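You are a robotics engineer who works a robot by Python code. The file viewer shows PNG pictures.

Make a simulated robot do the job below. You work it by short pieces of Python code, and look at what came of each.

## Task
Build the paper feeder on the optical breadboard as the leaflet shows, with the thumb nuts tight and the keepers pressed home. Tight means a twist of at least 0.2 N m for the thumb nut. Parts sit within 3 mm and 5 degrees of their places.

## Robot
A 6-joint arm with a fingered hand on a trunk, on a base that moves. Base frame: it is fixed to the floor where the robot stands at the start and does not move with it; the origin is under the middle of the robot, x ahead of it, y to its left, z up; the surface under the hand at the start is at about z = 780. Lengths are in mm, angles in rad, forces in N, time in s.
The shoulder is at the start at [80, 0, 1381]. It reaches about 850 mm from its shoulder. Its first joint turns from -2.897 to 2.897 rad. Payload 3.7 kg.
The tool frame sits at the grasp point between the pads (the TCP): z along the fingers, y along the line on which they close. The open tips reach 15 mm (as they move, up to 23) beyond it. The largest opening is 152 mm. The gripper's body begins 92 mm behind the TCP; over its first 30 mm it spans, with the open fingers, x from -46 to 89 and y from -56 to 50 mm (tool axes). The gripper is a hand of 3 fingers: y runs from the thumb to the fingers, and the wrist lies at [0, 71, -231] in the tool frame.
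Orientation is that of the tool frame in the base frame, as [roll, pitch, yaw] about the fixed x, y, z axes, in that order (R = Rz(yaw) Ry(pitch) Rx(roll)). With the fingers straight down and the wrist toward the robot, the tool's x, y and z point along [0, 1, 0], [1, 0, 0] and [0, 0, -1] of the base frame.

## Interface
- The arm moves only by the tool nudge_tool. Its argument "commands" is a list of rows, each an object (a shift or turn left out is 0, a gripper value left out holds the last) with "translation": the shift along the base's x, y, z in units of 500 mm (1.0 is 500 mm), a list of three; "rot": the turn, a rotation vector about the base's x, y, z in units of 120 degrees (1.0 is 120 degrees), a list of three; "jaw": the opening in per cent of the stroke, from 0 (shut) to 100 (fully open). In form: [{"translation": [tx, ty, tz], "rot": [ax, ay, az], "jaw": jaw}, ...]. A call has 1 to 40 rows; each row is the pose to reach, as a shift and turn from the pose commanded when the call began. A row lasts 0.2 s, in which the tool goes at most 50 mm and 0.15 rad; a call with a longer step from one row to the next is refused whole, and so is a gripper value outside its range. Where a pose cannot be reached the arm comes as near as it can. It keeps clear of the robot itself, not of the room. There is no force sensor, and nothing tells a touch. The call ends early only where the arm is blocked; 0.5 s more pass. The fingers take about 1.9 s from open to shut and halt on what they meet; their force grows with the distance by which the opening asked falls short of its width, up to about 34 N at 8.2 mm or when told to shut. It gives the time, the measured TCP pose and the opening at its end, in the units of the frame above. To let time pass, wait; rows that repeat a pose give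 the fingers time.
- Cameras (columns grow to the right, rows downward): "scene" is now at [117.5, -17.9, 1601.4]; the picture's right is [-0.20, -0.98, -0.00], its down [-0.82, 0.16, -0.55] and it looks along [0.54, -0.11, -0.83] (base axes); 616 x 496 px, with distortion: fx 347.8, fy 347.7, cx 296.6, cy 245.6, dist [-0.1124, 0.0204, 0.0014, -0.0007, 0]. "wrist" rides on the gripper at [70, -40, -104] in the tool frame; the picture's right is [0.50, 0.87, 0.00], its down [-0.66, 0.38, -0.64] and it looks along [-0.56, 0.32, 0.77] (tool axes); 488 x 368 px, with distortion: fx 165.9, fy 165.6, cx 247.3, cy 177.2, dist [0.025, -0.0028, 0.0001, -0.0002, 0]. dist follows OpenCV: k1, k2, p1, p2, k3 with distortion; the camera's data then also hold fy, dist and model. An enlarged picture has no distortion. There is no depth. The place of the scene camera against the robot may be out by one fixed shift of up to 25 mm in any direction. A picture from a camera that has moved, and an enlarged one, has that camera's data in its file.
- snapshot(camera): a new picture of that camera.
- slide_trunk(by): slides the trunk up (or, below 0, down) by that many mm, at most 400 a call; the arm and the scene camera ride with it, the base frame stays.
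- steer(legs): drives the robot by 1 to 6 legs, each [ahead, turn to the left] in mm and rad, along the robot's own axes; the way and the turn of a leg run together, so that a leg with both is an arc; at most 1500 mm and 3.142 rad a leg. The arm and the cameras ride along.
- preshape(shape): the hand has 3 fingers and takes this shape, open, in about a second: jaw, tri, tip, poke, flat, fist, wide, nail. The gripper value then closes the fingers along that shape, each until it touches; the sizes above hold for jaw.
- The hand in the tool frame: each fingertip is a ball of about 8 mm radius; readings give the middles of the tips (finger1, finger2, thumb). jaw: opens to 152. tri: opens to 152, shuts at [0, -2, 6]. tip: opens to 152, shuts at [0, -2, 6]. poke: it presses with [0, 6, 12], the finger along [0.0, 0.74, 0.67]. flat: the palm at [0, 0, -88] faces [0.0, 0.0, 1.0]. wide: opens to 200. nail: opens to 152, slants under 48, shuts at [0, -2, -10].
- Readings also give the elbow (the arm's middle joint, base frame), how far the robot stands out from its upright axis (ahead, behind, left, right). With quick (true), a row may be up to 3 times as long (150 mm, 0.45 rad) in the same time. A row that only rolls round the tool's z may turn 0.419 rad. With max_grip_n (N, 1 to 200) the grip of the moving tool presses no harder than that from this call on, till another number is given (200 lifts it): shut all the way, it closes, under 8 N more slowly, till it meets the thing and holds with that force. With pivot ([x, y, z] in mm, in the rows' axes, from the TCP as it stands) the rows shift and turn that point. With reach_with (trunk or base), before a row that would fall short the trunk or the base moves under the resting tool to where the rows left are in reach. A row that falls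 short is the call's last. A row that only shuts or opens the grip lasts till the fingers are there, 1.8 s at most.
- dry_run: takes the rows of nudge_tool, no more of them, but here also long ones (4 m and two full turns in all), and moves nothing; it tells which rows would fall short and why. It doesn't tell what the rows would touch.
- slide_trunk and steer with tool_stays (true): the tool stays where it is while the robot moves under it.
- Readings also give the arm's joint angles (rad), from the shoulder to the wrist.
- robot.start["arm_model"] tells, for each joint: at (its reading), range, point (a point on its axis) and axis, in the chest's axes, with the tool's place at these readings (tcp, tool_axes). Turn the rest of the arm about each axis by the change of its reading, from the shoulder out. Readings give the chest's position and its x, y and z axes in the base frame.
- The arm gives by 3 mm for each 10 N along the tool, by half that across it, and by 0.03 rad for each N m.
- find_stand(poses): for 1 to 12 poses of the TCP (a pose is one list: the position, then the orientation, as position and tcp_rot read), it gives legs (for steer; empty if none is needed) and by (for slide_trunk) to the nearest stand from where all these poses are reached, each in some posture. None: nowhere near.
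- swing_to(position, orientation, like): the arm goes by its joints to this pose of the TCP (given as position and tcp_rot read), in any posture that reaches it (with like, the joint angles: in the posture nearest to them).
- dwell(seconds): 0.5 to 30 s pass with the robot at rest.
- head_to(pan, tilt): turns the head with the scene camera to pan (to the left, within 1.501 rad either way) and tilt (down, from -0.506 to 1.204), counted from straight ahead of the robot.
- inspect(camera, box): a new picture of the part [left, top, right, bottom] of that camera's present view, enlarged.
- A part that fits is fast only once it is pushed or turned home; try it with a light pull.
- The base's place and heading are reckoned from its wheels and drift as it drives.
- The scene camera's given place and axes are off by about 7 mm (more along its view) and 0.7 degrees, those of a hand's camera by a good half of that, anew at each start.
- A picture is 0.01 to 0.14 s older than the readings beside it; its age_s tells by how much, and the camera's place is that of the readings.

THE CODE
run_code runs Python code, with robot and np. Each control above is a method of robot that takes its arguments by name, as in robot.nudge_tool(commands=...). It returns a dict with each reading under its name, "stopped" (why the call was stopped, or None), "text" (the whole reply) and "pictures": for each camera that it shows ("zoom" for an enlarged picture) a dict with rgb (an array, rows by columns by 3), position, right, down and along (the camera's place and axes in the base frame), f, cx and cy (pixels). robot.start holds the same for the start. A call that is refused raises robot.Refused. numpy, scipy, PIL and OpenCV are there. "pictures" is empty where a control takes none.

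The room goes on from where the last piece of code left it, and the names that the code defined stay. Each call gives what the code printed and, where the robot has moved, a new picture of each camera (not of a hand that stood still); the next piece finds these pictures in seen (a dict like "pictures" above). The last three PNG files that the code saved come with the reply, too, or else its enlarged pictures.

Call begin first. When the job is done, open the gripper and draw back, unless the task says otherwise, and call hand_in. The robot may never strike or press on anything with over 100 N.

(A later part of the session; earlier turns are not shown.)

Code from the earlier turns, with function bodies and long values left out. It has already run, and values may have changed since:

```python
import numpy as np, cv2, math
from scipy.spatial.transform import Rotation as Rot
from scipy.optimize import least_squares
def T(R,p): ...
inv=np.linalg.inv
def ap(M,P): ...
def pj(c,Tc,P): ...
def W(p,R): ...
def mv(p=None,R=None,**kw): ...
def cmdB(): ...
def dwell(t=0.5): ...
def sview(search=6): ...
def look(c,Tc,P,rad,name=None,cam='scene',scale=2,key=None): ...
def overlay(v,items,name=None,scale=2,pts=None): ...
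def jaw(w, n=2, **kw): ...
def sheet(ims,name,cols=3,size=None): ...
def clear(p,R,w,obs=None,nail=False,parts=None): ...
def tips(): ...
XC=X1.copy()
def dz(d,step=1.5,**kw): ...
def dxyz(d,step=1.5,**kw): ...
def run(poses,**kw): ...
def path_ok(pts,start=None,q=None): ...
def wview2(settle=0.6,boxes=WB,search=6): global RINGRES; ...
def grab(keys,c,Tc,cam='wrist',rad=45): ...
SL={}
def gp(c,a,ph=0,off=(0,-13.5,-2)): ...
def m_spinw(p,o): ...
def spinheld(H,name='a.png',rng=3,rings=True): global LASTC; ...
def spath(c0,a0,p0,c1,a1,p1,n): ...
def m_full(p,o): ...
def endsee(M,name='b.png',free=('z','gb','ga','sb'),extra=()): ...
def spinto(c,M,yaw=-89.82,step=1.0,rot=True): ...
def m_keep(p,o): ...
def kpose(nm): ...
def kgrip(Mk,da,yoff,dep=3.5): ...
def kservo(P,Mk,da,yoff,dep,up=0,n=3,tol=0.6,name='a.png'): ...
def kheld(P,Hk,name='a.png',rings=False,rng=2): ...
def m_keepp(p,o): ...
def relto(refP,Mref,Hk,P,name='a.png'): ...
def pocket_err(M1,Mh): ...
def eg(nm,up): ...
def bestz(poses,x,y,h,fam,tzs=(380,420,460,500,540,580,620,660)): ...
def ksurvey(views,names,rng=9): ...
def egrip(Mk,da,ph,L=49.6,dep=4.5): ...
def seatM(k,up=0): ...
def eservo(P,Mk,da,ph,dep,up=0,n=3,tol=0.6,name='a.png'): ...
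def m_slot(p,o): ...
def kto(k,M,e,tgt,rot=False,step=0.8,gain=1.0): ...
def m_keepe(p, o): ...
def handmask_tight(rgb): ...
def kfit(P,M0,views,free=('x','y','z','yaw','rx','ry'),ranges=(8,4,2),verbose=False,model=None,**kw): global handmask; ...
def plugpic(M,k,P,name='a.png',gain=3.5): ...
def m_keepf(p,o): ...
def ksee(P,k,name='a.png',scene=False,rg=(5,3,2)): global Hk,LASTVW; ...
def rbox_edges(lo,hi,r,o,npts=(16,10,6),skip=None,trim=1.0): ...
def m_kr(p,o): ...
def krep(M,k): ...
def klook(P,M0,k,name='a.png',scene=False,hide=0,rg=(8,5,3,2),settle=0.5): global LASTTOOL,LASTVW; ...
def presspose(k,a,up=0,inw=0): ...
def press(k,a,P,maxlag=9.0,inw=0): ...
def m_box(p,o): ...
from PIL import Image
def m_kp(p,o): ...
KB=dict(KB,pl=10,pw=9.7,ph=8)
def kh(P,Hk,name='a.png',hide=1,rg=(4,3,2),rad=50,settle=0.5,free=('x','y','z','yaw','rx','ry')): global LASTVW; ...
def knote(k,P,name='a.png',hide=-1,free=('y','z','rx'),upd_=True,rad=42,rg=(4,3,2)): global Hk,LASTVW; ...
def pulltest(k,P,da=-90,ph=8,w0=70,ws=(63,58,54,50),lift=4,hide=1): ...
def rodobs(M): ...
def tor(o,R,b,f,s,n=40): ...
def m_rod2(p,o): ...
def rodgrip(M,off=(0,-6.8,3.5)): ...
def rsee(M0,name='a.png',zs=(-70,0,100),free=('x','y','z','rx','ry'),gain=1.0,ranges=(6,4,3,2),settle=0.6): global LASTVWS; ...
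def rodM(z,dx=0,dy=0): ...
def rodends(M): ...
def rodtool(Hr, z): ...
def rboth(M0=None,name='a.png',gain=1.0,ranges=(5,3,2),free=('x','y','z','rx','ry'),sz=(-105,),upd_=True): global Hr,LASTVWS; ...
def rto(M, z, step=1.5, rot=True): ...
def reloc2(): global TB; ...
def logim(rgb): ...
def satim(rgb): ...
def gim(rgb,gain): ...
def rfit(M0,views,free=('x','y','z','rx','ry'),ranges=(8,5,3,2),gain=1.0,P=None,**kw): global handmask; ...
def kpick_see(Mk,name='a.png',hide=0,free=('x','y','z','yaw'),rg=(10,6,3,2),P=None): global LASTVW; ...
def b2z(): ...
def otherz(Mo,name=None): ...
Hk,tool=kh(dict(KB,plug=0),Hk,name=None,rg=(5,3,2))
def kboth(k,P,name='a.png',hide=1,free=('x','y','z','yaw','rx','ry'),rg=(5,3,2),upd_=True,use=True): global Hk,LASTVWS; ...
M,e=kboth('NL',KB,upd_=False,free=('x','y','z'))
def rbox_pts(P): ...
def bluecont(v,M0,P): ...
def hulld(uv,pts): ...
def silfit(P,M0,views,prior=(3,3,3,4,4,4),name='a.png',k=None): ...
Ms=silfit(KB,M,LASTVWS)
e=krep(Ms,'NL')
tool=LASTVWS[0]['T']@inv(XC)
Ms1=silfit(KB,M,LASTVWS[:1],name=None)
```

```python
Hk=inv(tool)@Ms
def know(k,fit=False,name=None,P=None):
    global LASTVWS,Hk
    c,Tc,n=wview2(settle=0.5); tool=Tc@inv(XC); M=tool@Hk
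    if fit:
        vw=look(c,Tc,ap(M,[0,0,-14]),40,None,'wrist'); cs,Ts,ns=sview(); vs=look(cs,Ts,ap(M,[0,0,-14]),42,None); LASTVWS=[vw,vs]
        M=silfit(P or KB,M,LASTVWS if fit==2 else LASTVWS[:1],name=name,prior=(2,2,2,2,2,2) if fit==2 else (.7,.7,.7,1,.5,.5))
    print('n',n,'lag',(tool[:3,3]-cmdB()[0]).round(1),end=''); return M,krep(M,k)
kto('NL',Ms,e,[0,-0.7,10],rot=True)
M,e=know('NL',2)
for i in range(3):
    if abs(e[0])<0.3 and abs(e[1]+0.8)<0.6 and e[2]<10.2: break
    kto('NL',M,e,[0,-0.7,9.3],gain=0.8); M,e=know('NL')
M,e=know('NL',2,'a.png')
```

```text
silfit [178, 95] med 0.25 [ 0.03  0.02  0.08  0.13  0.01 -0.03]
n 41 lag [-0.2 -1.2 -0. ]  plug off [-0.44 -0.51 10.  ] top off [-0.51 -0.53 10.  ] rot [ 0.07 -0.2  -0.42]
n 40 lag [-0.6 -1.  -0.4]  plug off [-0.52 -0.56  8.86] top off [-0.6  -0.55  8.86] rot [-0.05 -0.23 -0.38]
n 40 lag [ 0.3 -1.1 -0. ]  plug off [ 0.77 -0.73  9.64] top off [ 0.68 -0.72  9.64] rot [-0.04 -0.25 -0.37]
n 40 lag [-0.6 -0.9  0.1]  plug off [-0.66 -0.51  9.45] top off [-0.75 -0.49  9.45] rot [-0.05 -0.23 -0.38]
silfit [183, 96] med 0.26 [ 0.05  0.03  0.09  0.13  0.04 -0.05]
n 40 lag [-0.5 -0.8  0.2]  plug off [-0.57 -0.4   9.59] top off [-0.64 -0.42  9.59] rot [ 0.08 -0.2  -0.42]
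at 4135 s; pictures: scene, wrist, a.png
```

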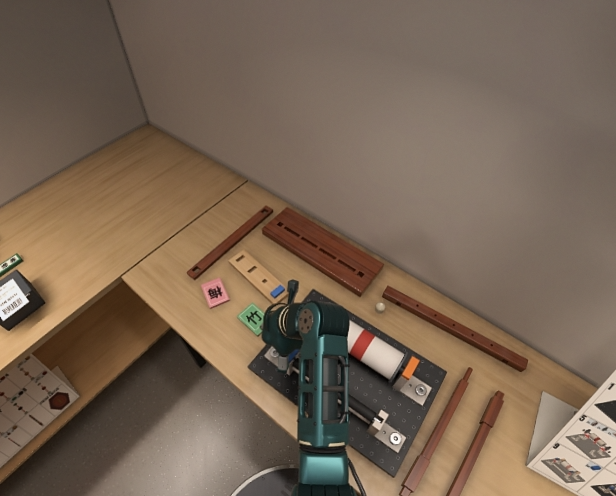

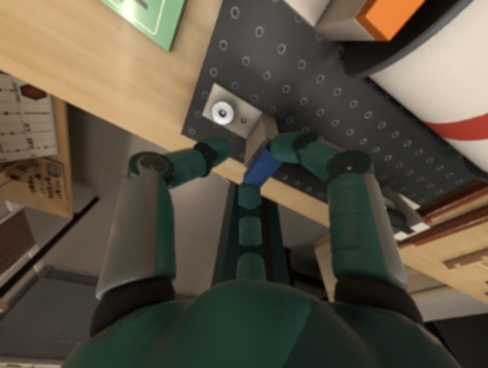

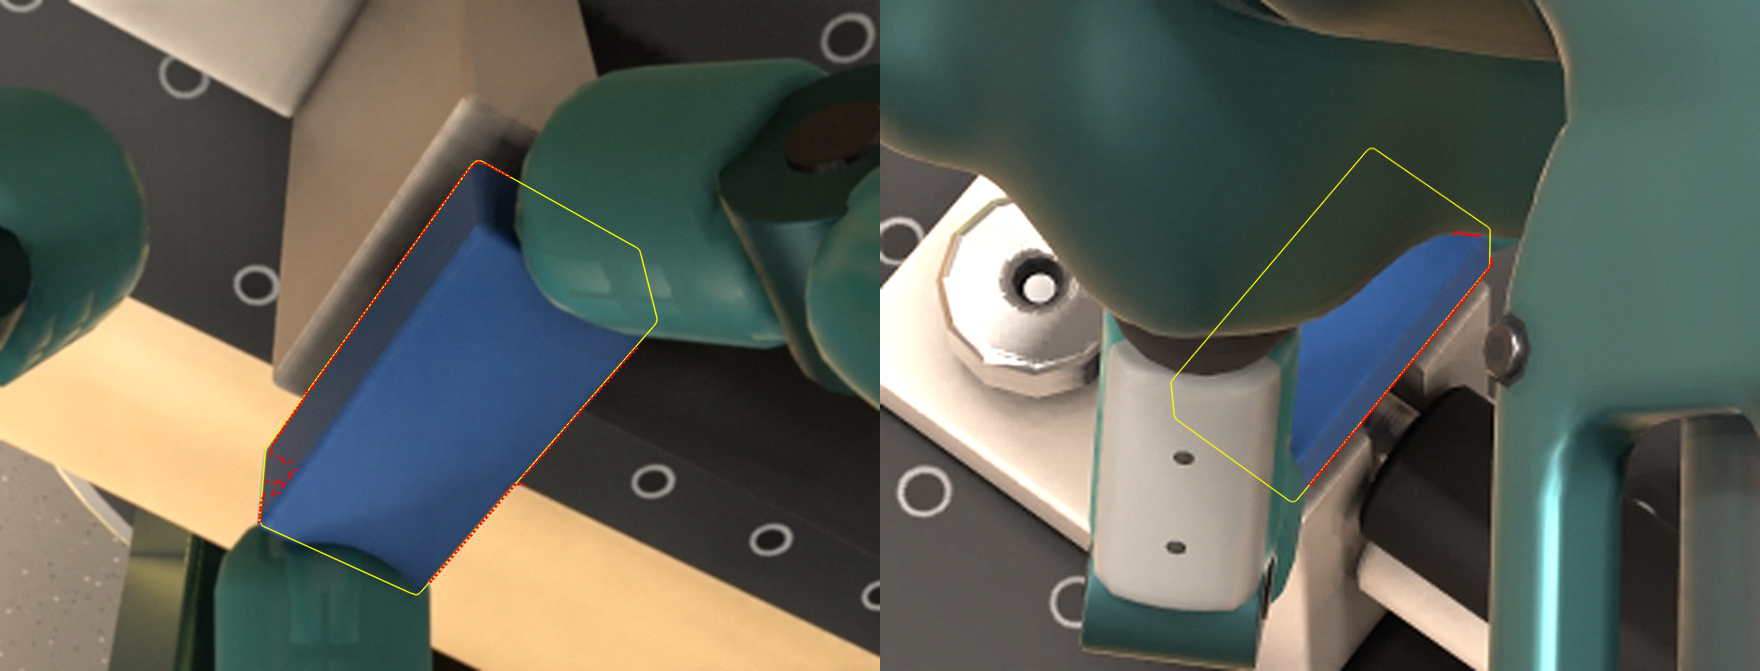

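```python
dxyz([0.25,-0.3,0],gmin=None); M,e=know('NL')
dz(-2.5,step=0.5,gmin=None); M,e=know('NL',2)
dz(-1.5,step=0.5,gmin=None); M,e=know('NL',2,'a.png'); print(tips())
```

```text
n 40 lag [-0.8 -0.6  0.2]  plug off [-0.62 -0.47  9.51] top off [-0.71 -0.46  9.51] rot [-0.05 -0.24 -0.38]
silfit [185, 94] med 0.31 [ 0.01 -0.05 -0.01  0.44 -0.32  0.09]
n 41 lag [-0.  -1.1  0.2]  plug off [ 0.25 -0.89  7.04] top off [ 0.06 -1.02  7.04] rot [ 0.39 -0.52 -0.29]
silfit [178, 94] med 0.23 [ 0.1  -0.07  0.04  0.79 -0.23  0.03]
n 41 lag [ 0. -1.  0.]  plug off [ 0.32 -0.72  5.4 ] top off [ 0.17 -0.98  5.4 ] rot [ 0.74 -0.45 -0.35]
w 36.3 r [27.2 27.5 26.1] z [6.1 6.5 5.8]
at 4138 s; pictures: scene, wrist, a.png
```

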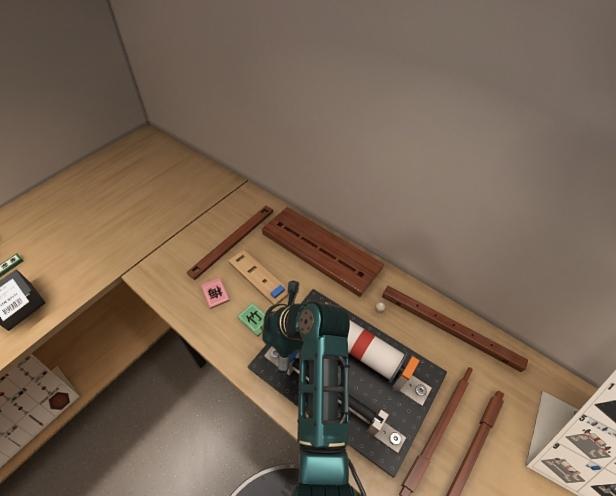

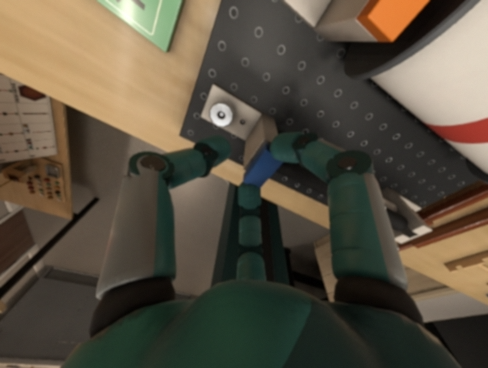

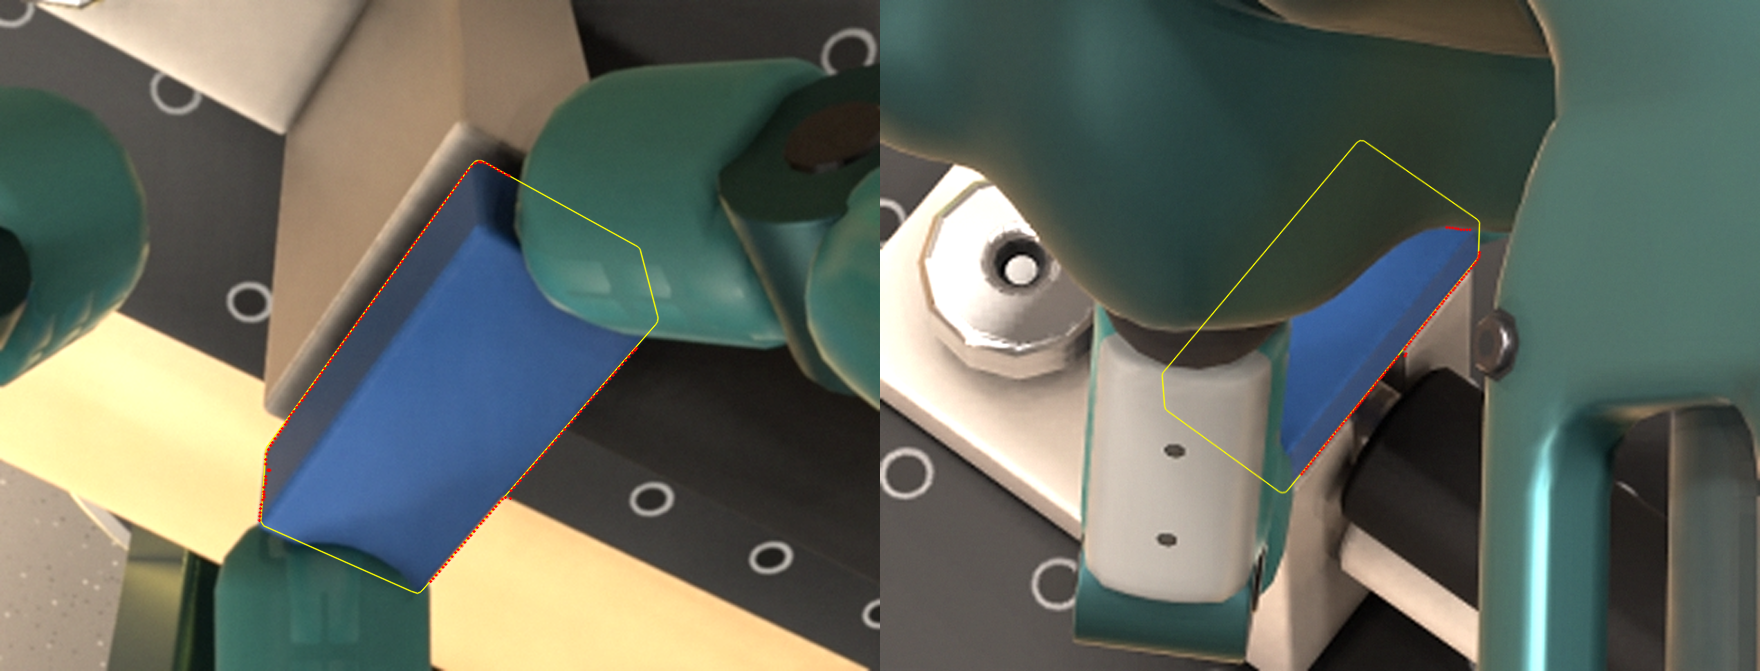

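```python
dz(-3,step=0.6,gmin=None); M,e=know('NL',2)
dz(-e[2]+0.1,step=0.6,gmin=None); dxyz([0,1.4,0],step=0.5,gmin=None); M,e=know('NL',2)
def letgo(sgn,seq=((0.5,40),(0.9,40),(1.3,43.5),(1.7,43.5),(1.8,47),(1.8,54),(1.8,54))):
    pc,Rc=cmdB(); run([W(pc+[0,sgn*dy,0],Rc)+(100*w/152,) for dy,w in seq]); dwell(0.5); print(tips())
def kfinal(k,name='a.png',P=None):
    global LASTVWS
    c,Tc,n=wview2(settle=0.5); M=seatM(k); vw=look(c,Tc,ap(M,[0,0,-14]),40,None,'wrist'); cs,Ts,ns=sview(); vs=look(cs,Ts,ap(M,[0,0,-14]),42,None); LASTVWS=[vw,vs]
    M=silfit(P or KB,M,LASTVWS,name=name,prior=(3,3,3,3,3,3)); return M,krep(M,k)
letgo(1); M,e=kfinal('NL')
```

```text
silfit [177, 95] med 0.44 [ 0.15 -0.59 -0.3   4.63 -0.28 -0.08]
n 39 lag [ 0.1 -0.9  0.2]  plug off [0.44 0.2  2.29] top off [ 0.26 -1.39  2.23] rot [ 4.57 -0.5  -0.45]
silfit [176, 94] med 0.22 [ 0.12  0.19  0.28 -1.78 -0.31  0.04]
n 37 lag [ 0.2 -0.9  0. ]  plug off [0.6  0.18 0.46] top off [0.41 0.83 0.45] rot [-1.84 -0.55 -0.34]
w 50.1 r [29.3 28.9 35.6] z [5.3 5.2 5.8]
silfit [193, 120] med 0.26 [-0.22  0.29  0.46  0.29 -1.47  0.02]
  plug off [0.3  0.39 0.47] top off [-0.22  0.29  0.46] rot [ 0.29 -1.47  0.02]
at 4146 s; pictures: scene, wrist, a.png
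```

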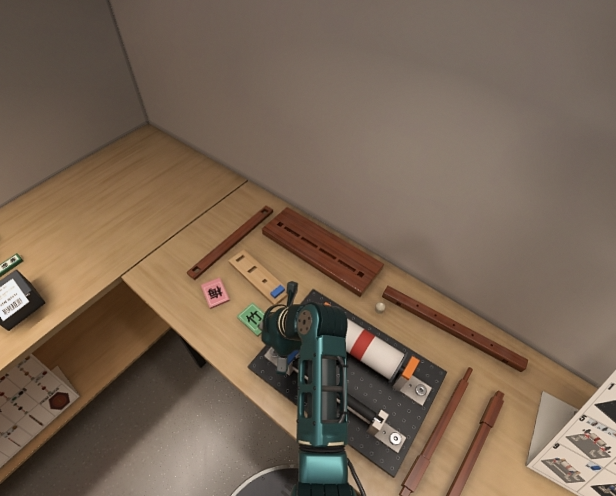

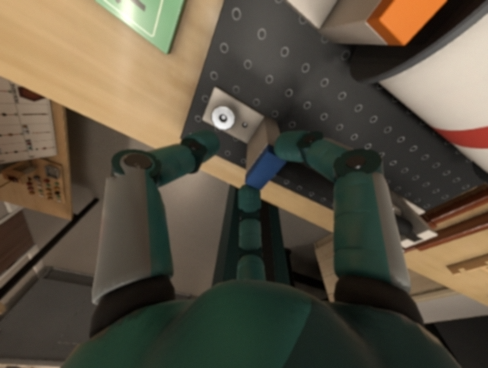

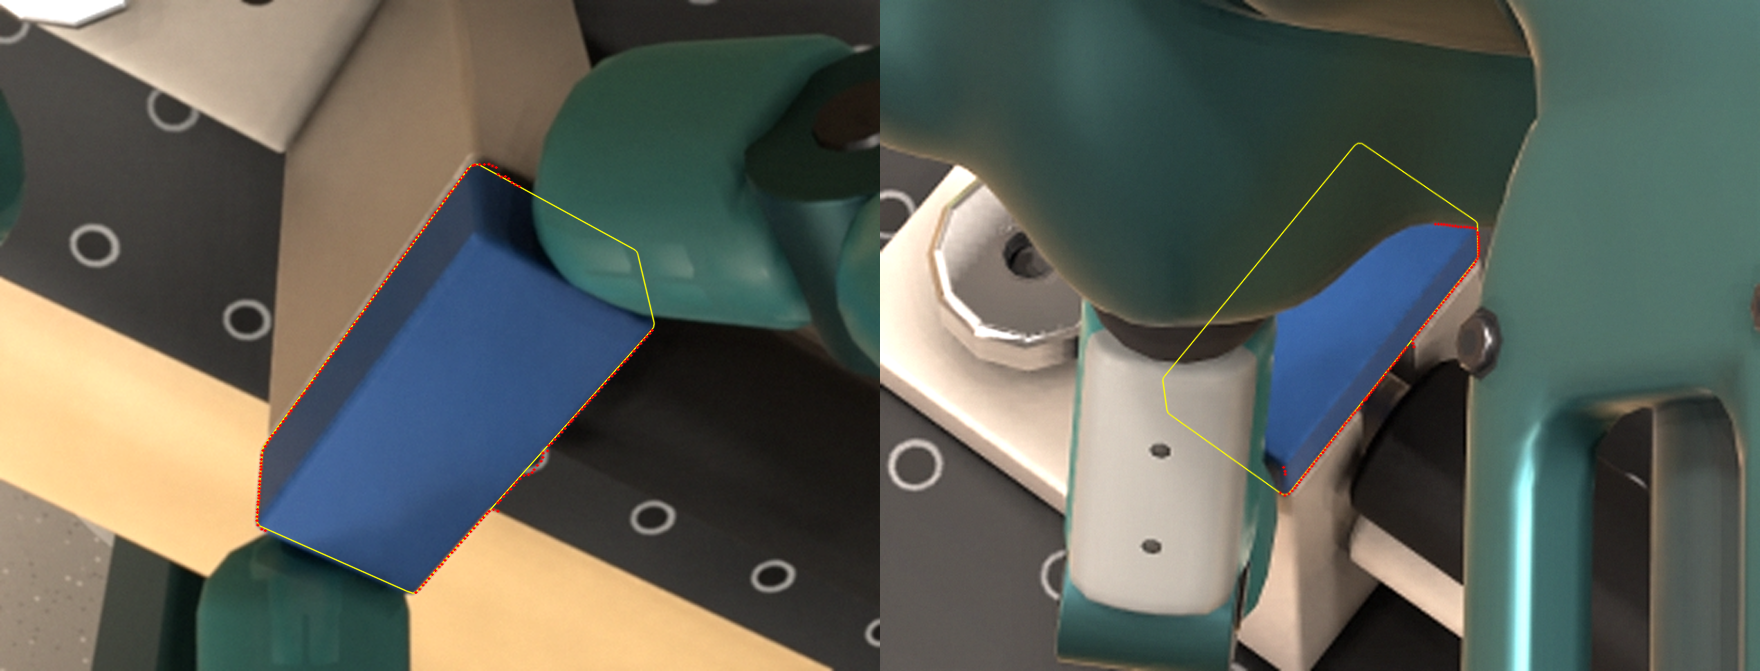

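```python
jaw(58,n=4); print(tips()); M,e=kfinal('NL')
```

```text
w 56.3 r [37.  36.8 37.6] z [5.3 6.9 5.9]
silfit [279, 126] med 0.19 [ 0.08  0.22  0.04 -0.08 -0.25 -0.5 ]
  plug off [0.17 0.19 0.04] top off [0.08 0.22 0.04] rot [-0.08 -0.25 -0.5 ]
at 4148 s; pictures: scene, wrist, a.png
```

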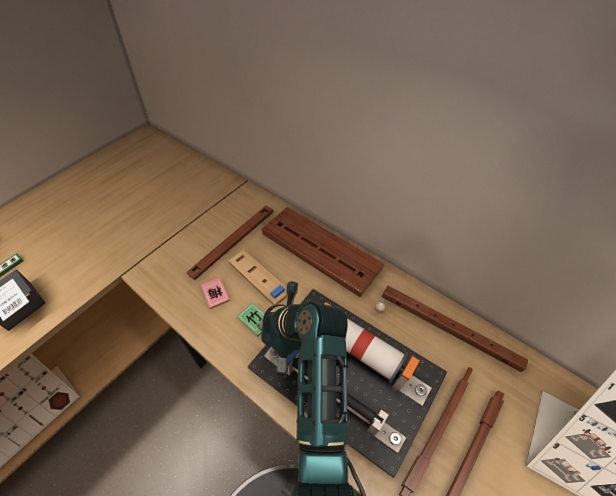

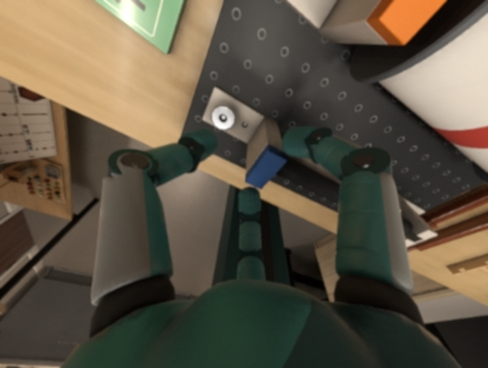

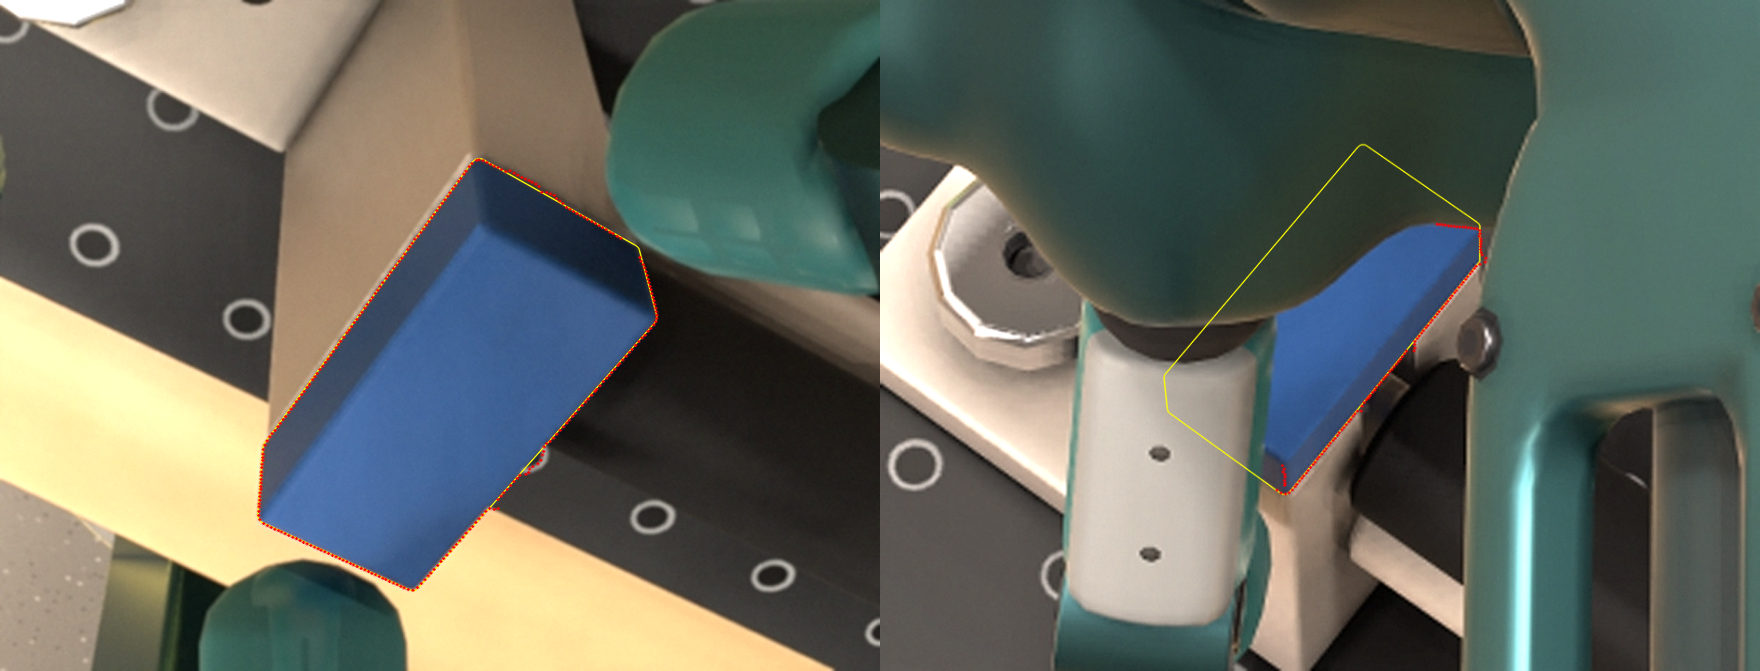

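```python
dz(30,step=6,gmin=None)
pp=presspose('NL',-90,22); print(path_ok([pp,presspose('NL',-90,-12)]), {k:v for k,v in clear(*presspose('NL',-90,0),2).items() if v[0]<30})
mv(*pp,step=10,astep=0.06,gmin=None); jaw(0,n=2,max_grip_n=200); print(tips())
im=press('NL',-90,KB); Image.fromarray(cv2.resize(im,None,fx=2,fy=2)).save('a.png')
```

```text
True {'NL_up': (11.3, 0), 'rodK': (16.3, 0)}
w 0.0 r [8.5 7.3 5.6] z [6.2 7.2 7.5]
corr [ 0.43  1.72 -0.57] 48
 true-rel [0.57 0.3  1.77] lag 1.8 rot [ 0.   0.  -0.2] w 0.0 r [6.5 5.9 4.8] z [5.  6.5 6.3]
 true-rel [0.54 0.33 1.72] lag 3.8 rot [ 0.  -0.  -0.2] w 0.0 r [6.5 5.9 4.8] z [5.  6.5 6.3]
 true-rel [0.55 0.26 1.64] lag 5.7 rot [ 0.2 -0.  -0.2] w 0.0 r [6.5 5.9 4.8] z [5.  6.5 6.3]
 true-rel [0.51 0.25 1.56] lag 7.6 rot [ 0.3 -0.1 -0.2] w 0.0 r [6.5 5.9 4.8] z [5.  6.5 6.3]
 true-rel [0.61 0.32 1.47] lag 9.5 rot [ 0.3 -0.1 -0.2] w 0.0 r [6.5 5.9 4.8] z [5.  6.5 6.3]
at 4166 s; pictures: scene, wrist, a.png
```

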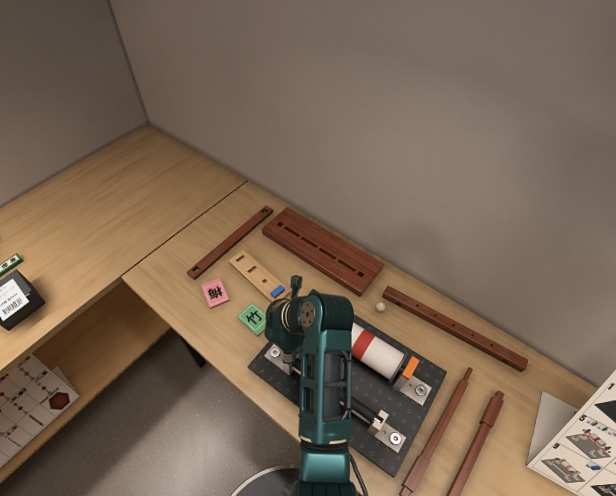

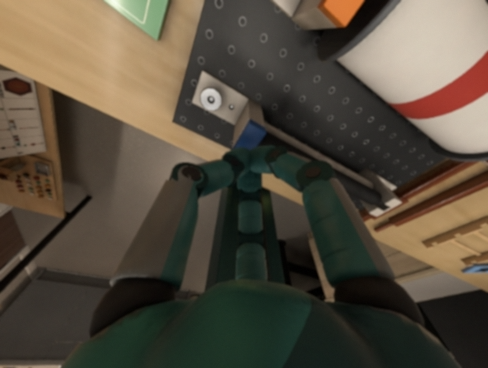

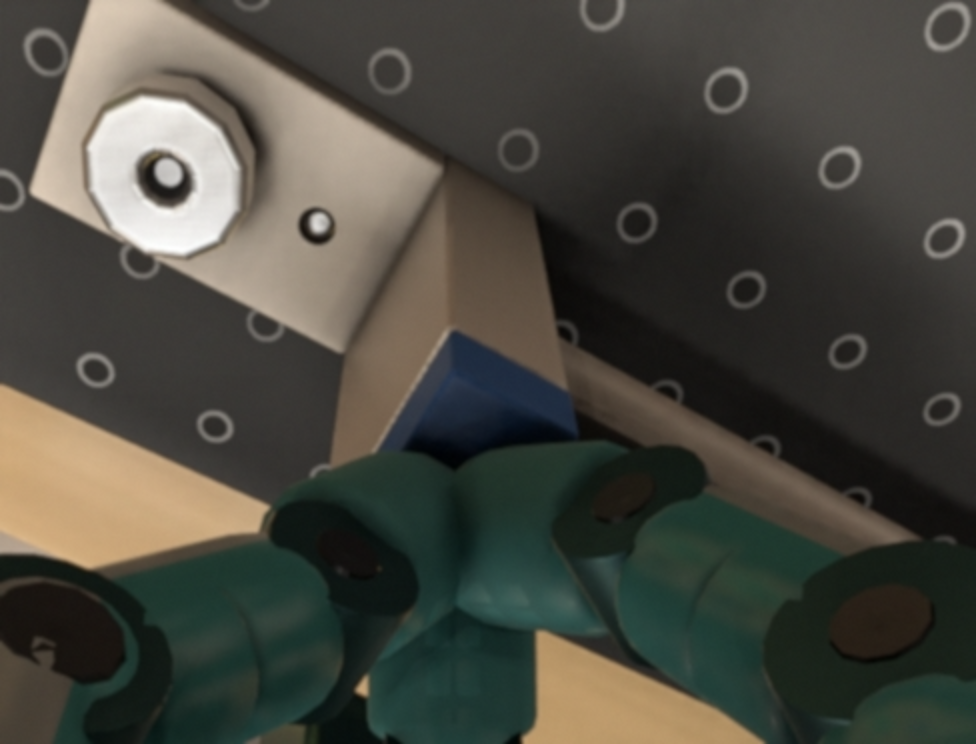

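```python
def pull2(k,da=-90,ph=2,w0=56,ws=(48,44,40,37),lift=4):
    Ms_=seatM(k); p,R=egrip(Ms_,da,ph,37.6,4.0)
    jaw(w0,n=2,max_grip_n=8); mv(p+[0,0,20],R,step=10,astep=0.06,gmin=None)
    c,Tc,n=wview2(); tool=Tc@inv(XC); dxyz(p-tool[:3,3],step=4,gmin=None)
    c,Tc,n=wview2(); tool=Tc@inv(XC); print('off',(tool[:3,3]-p).round(2))
    if np.linalg.norm(tool[:3,3]-p)>0.9: dxyz((p-tool[:3,3])*0.7,gmin=None)
    kfinal(k,None)
    for w in ws: jaw(w,n=3)
    kfinal(k,None); t0=(LASTVWS[0]['T']@inv(XC))[:3,3]; i0=LASTVWS[0]['rgb']; print(tips())
    dz(lift,step=0.7,gmin=None)
    kfinal(k,None); t1=(LASTVWS[0]['T']@inv(XC))[:3,3]; i1=LASTVWS[0]['rgb']; print('hand rose',(t1-t0).round(2),tips())
    sheet([cv2.resize(gim(i,1.6),None,fx=1.9,fy=1.9,interpolation=cv2.INTER_CUBIC) for i in (i0,i1)],'a.png',cols=2)
pull2('NL')
```

```text
off [ 0.69  0.49 -0.43]
silfit [251, 102] med 0.26 [ 0.39  0.15  0.11 -0.33 -0.1  -0.53]
  plug off [0.43 0.04 0.11] top off [0.39 0.15 0.11] rot [-0.33 -0.1  -0.53]
silfit [182, 92] med 0.16 [ 0.37  0.11  0.11 -0.08 -0.66 -0.41]
  plug off [0.6  0.08 0.11] top off [0.37 0.11 0.11] rot [-0.08 -0.66 -0.41]
w 38.1 r [28.9 28.4 27. ] z [6.9 6.9 5.4]
silfit [178, 106] med 0.27 [ 0.18 -0.08  2.37  7.23 -1.96  0.98]
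  plug off [0.84 2.44 2.54] top off [ 0.18 -0.08  2.37] rot [ 7.23 -1.96  0.98]
hand rose [ 0.25 -0.14  1.27] w 37.6 r [27.2 28.4 27. ] z [7.6 6.9 5.4]
at 4180 s; pictures: scene, wrist, a.png
```

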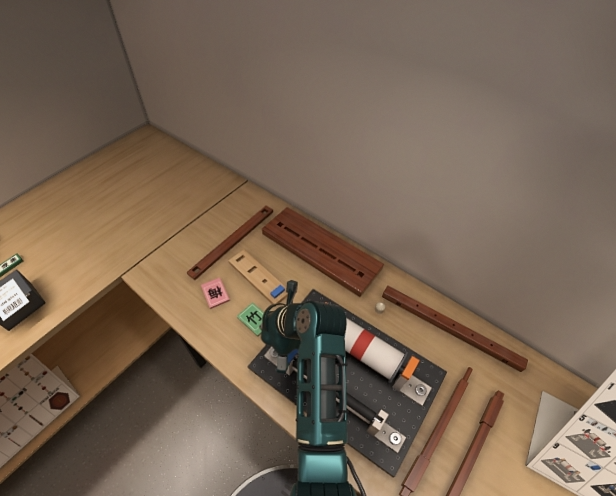

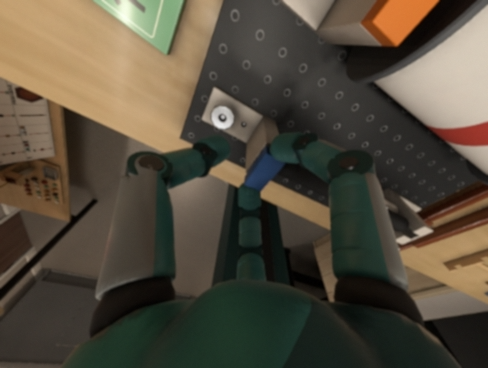

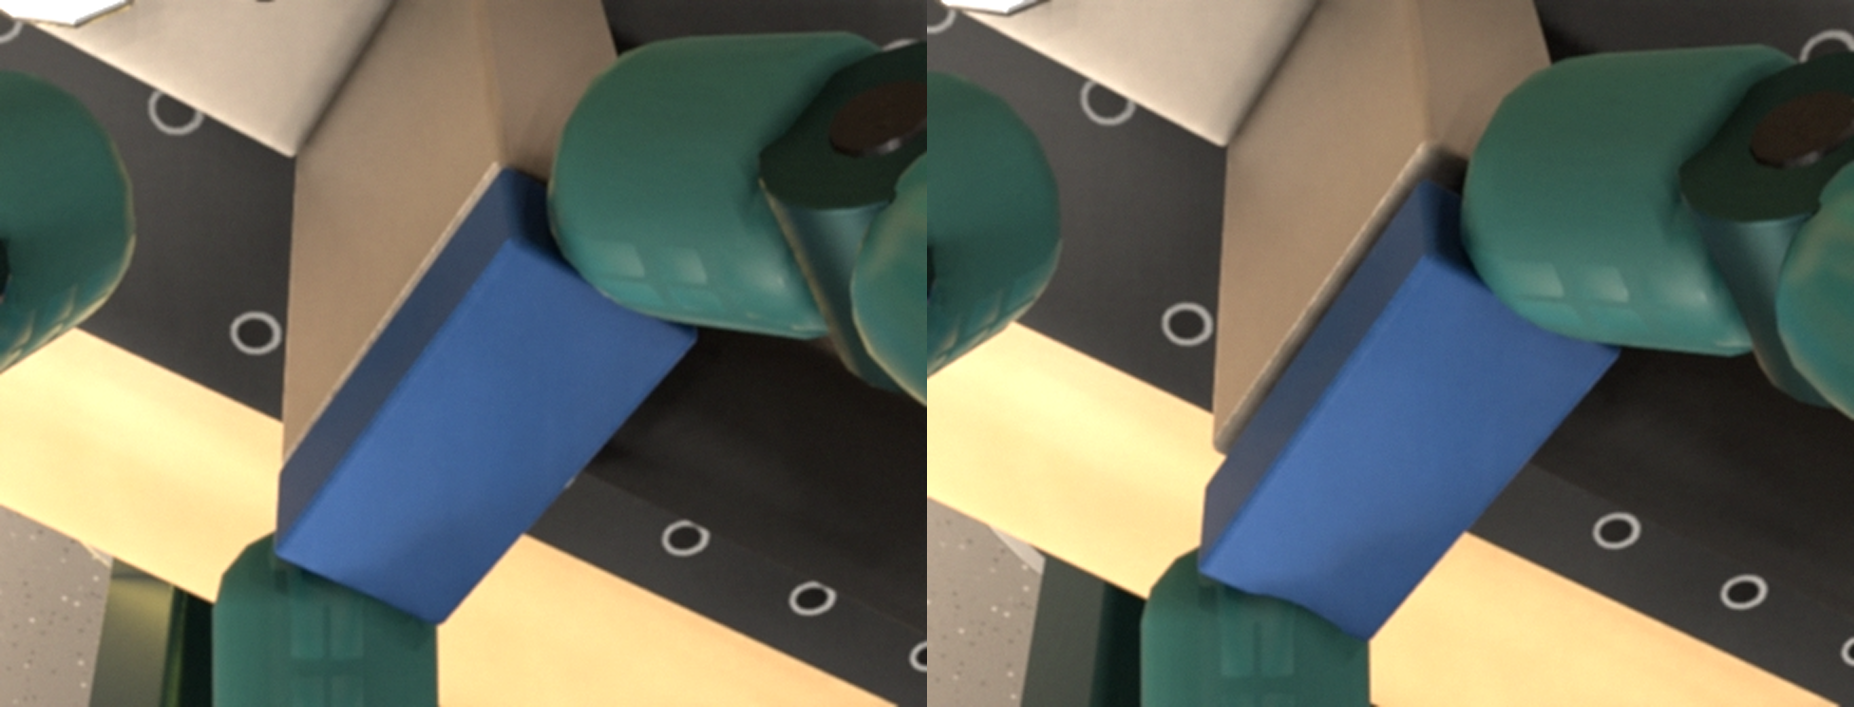

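```python
def kmeas(k,M0,name='a.png',prior=(3,3,3,6,3,3)):
    global LASTVWS
    c,Tc,n=wview2(settle=0.5); tool=Tc@inv(XC); vw=look(c,Tc,ap(seatM(k),[0,0,-14]),40,None,'wrist'); cs,Ts,ns=sview(); vs=look(cs,Ts,ap(seatM(k),[0,0,-14]),42,None); LASTVWS=[vw,vs]
    M=silfit(KB,M0,LASTVWS,name=None,prior=prior); M=silfit(KB,M,LASTVWS,name=name,prior=prior)
    print('lag',(tool[:3,3]-cmdB()[0]).round(2),'tool',tool[:3,3].round(2),tips()); return M,krep(M,k)
M,e=kmeas('NL',seatM('NL',1.5))
```

```text
silfit [180, 103] med 0.47 [-0.28  0.06  2.77  2.76 -2.01  0.86]
silfit [180, 99] med 0.46 [ 0.01 -0.01 -0.    0.07 -0.01  0.01]
lag [ 0.86 -1.3   0.18] tool [-74.92 128.4   89.47] w 38.9 r [27.6 28.9 27. ] z [5.7 6.  5.4]
  plug off [0.42 1.04 4.3 ] top off [-0.28  0.04  4.26] rot [ 2.83 -2.02  0.87]
at 4180 s; pictures: scene, wrist, a.png
```

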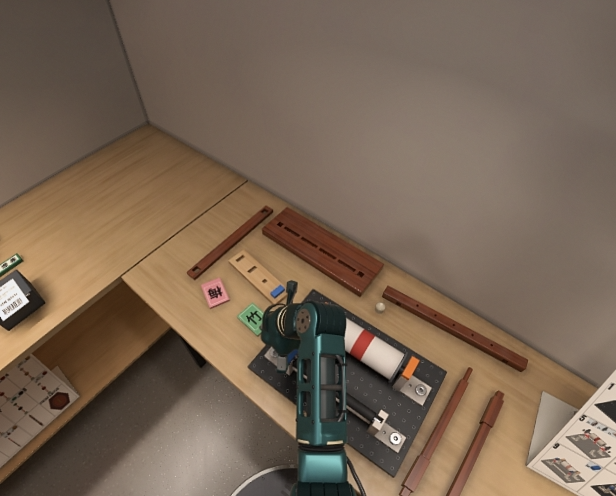

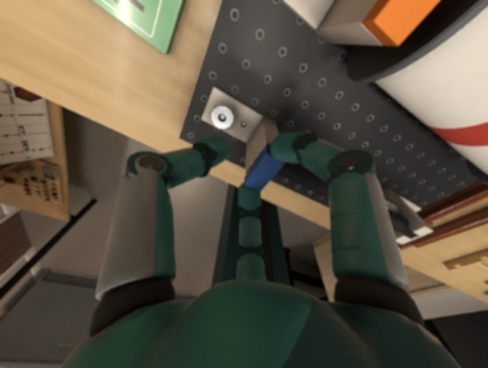

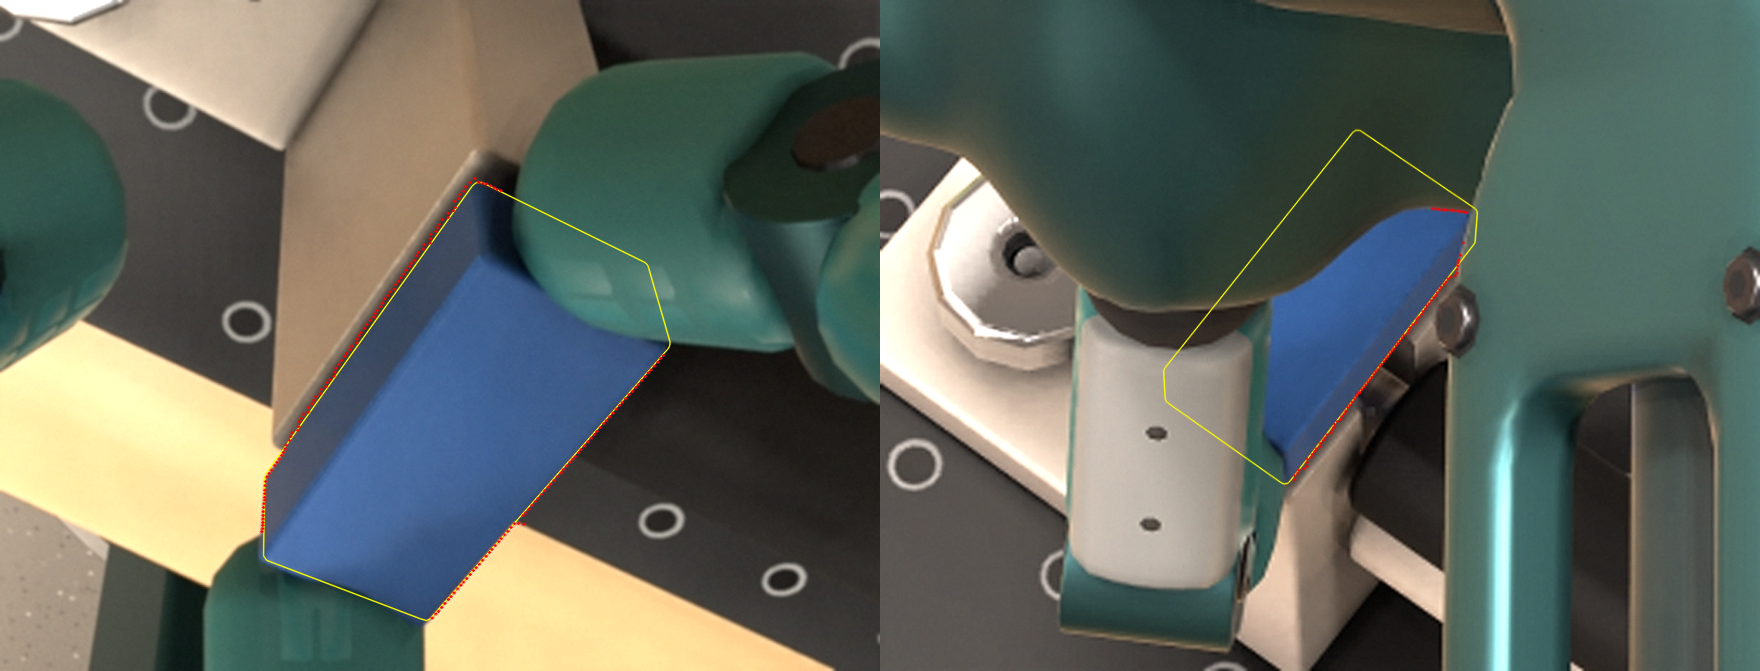

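```python
dz(-2.5,step=0.6,gmin=None); M,e=kmeas('NL',seatM('NL',1.8),name=None)
dz(-e[2]-0.2,step=0.6,gmin=None); M,e=kmeas('NL',seatM('NL',0.2),name=None)
letgo(1); jaw(58,n=4); M,e=kmeas('NL',seatM('NL'))
```

```text
silfit [178, 90] med 0.26 [ 0.22  0.56 -0.41  0.16 -0.72 -0.42]
silfit [178, 89] med 0.26 [ 0.    0.    0.   -0.02 -0.01  0.  ]
lag [ 0.31 -1.16  0.12] tool [-75.47 128.53  86.92] w 37.4 r [28.8 28.1 27. ] z [7.  6.4 5.4]
  plug off [0.48 0.61 1.39] top off [0.22 0.56 1.39] rot [ 0.14 -0.73 -0.42]
silfit [176, 91] med 0.16 [ 0.05  0.04  0.09  0.49 -0.92 -0.17]
silfit [176, 90] med 0.16 [ 0.    0.    0.    0.   -0.01  0.  ]
lag [ 0.38 -1.89  0.15] tool [-75.4  127.81  85.36] w 37.8 r [28.4 28.1 27. ] z [6.2 6.4 5.4]
  plug off [0.37 0.21 0.3 ] top off [0.05 0.04 0.29] rot [ 0.49 -0.92 -0.17]
w 50.9 r [31.2 31.1 34.5] z [5.1 6.3 7.1]
silfit [277, 109] med 0.19 [ 0.13  0.47  0.14 -0.33 -0.35 -0.18]
silfit [277, 110] med 0.19 [ 0.    0.01  0.01 -0.03 -0.01  0.01]
lag [-0.18 -1.43  0.18] tool [-75.97 130.07  85.39] w 57.9 r [36.9 37.1 37.5] z [6.6 6.4 6.1]
  plug off [0.26 0.35 0.14] top off [0.13 0.48 0.14] rot [-0.36 -0.36 -0.17]
at 4188 s; pictures: scene, wrist, a.png
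```

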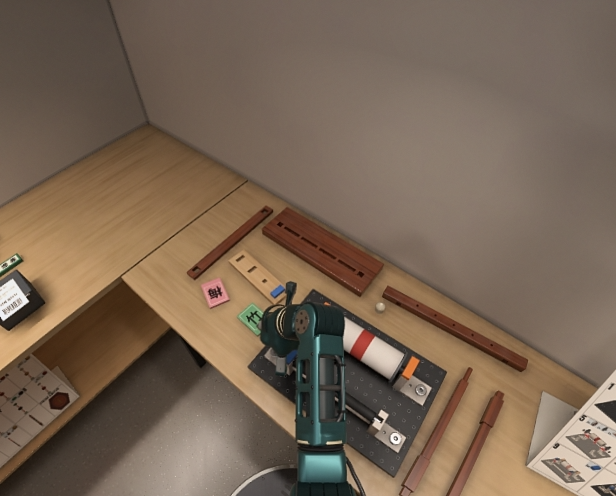

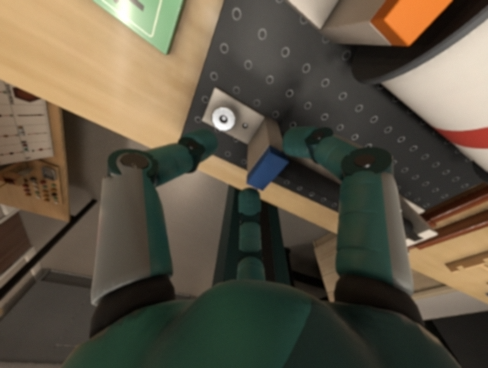

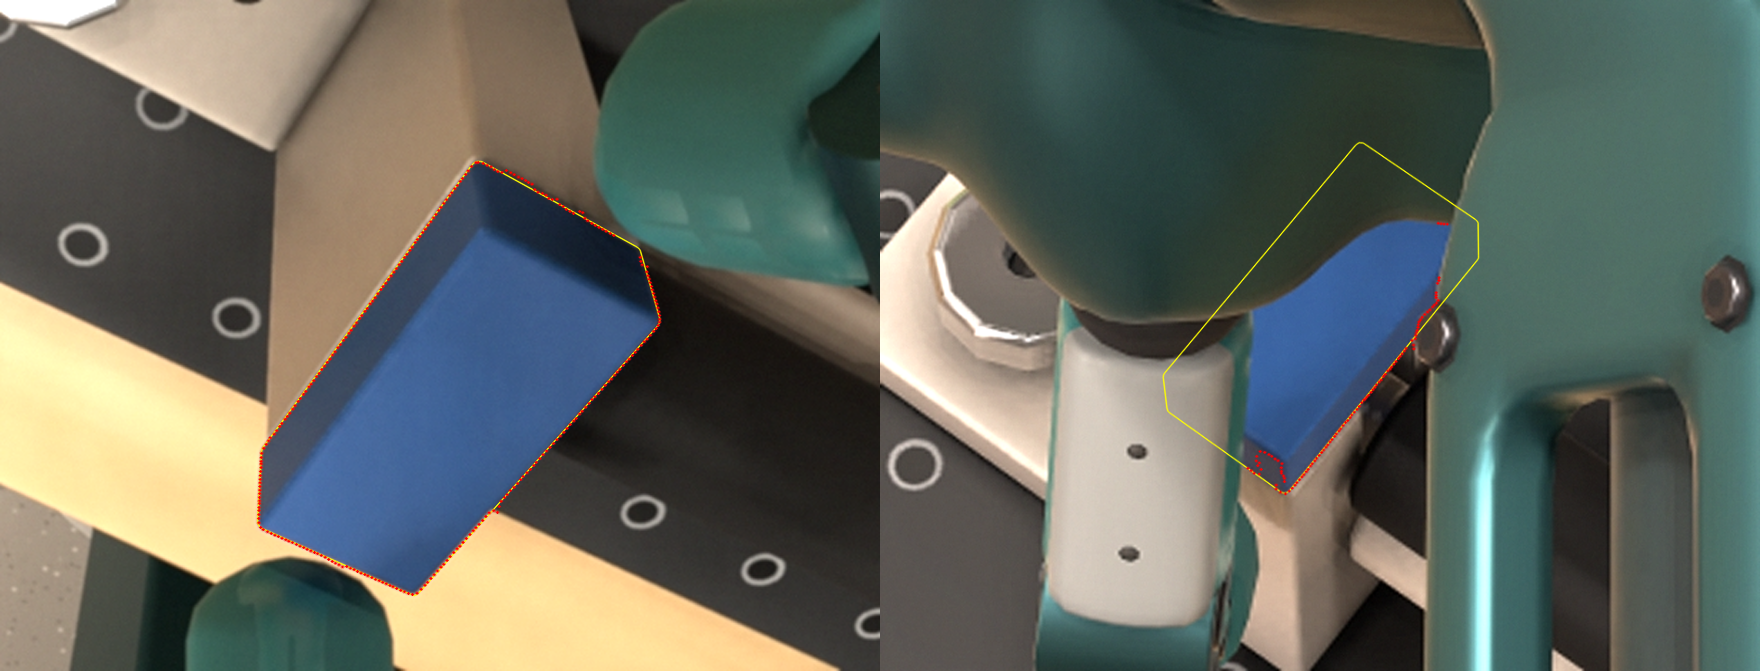

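```python
dz(30,step=6,gmin=None)
mv(*presspose('NL',-90,22),step=10,astep=0.06,gmin=None); jaw(0,n=2,max_grip_n=200)
im=press('NL',-90,KB)
def pull3(k,da=-90,ph=2,w0=56,ws=(48,44,41),lift=(1.0,1.0),g=2):
    Ms_=seatM(k); p,R=egrip(Ms_,da,ph,37.6,4.0)
    jaw(w0,n=2,max_grip_n=8); mv(p+[0,0,20],R,step=10,astep=0.06,gmin=None)
    c,Tc,n=wview2(); tool=Tc@inv(XC); dxyz(p-tool[:3,3],step=4,gmin=None)
    c,Tc,n=wview2(); tool=Tc@inv(XC); print('off',(tool[:3,3]-p).round(2))
    if np.linalg.norm(tool[:3,3]-p)>0.9: dxyz((p-tool[:3,3])*0.7,gmin=None)
    for w in ws: jaw(w,n=4,max_grip_n=g)
    kmeas(k,Ms_,None); i0=LASTVWS[0]['rgb']
    for l in lift:
        dz(l,step=0.5,gmin=None); dwell(0.7); M,e=kmeas(k,Ms_,None)
        if e[2]>1: break
    i1=LASTVWS[0]['rgb']
    sheet([cv2.resize(gim(i,1.6),None,fx=1.9,fy=1.9,interpolation=cv2.INTER_CUBIC) for i in (i0,i1)],'a.png',cols=2)
pull3('NL')
```

```text
corr [ 0.4   0.59 -0.73] 48
 true-rel [0.76 0.01 2.07] lag 1.0 rot [ 0.  -0.2 -0.3] w 0.1 r [5.9 6.1 4.9] z [4.9 6.8 5.7]
 true-rel [ 0.63 -0.1   1.8 ] lag 2.7 rot [ 0.1 -0.2 -0.3] w 0.1 r [6.9 6.1 4.9] z [5.1 6.8 5.7]
 true-rel [ 0.59 -0.13  1.7 ] lag 4.6 rot [ 0.2 -0.3 -0.3] w 0.1 r [6.9 6.4 4.9] z [5.1 6.3 5.7]
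 true-rel [ 0.54 -0.16  1.63] lag 6.5 rot [ 0.3 -0.4 -0.3] w 0.1 r [6.9 6.4 4.9] z [5.1 6.3 5.7]
 true-rel [ 0.55 -0.16  1.54] lag 8.4 rot [ 0.4 -0.4 -0.3] w 0.1 r [6.9 6.4 4.9] z [5.1 6.3 5.7]
off [0.5  0.51 0.59]
silfit [188, 93] med 0.18 [ 0.52  0.16  0.13 -0.39 -0.59 -0.17]
silfit [188, 89] med 0.17 [ 0.01  0.01  0.   -0.04 -0.01  0.  ]
lag [ 0.28 -1.04  0.08] tool [-75.55 128.31  84.8 ] w 43.2 r [30.  30.2 29.1] z [6.2 5.6 6.4]
  plug off [0.73 0.01 0.13] top off [0.52 0.17 0.13] rot [-0.43 -0.6  -0.17]
silfit [187, 95] med 0.19 [ 0.45  0.15  0.12 -0.3  -0.52 -0.18]
silfit [187, 91] med 0.19 [ 0.01  0.01  0.   -0.06 -0.01  0.  ]
lag [ 0.05 -0.5  -0.36] tool [-75.78 128.86  85.35] w 43.3 r [30.8 30.2 29.1] z [6.3 5.6 6.4]
  plug off [0.64 0.03 0.12] top off [0.46 0.16 0.12] rot [-0.36 -0.53 -0.18]
silfit [187, 92] med 0.16 [ 0.41  0.12  0.1  -0.11 -0.52 -0.19]
silfit [187, 89] med 0.16 [ 0.01  0.01  0.   -0.03 -0.01  0.  ]
lag [ 0.23 -0.57 -0.95] tool [-75.61 128.78  85.77] w 43.3 r [29.8 30.2 29.1] z [5.9 5.6 6.4]
  plug off [0.6  0.07 0.11] top off [0.42 0.12 0.11] rot [-0.14 -0.52 -0.19]
at 4220 s; pictures: scene, wrist, a.png
```

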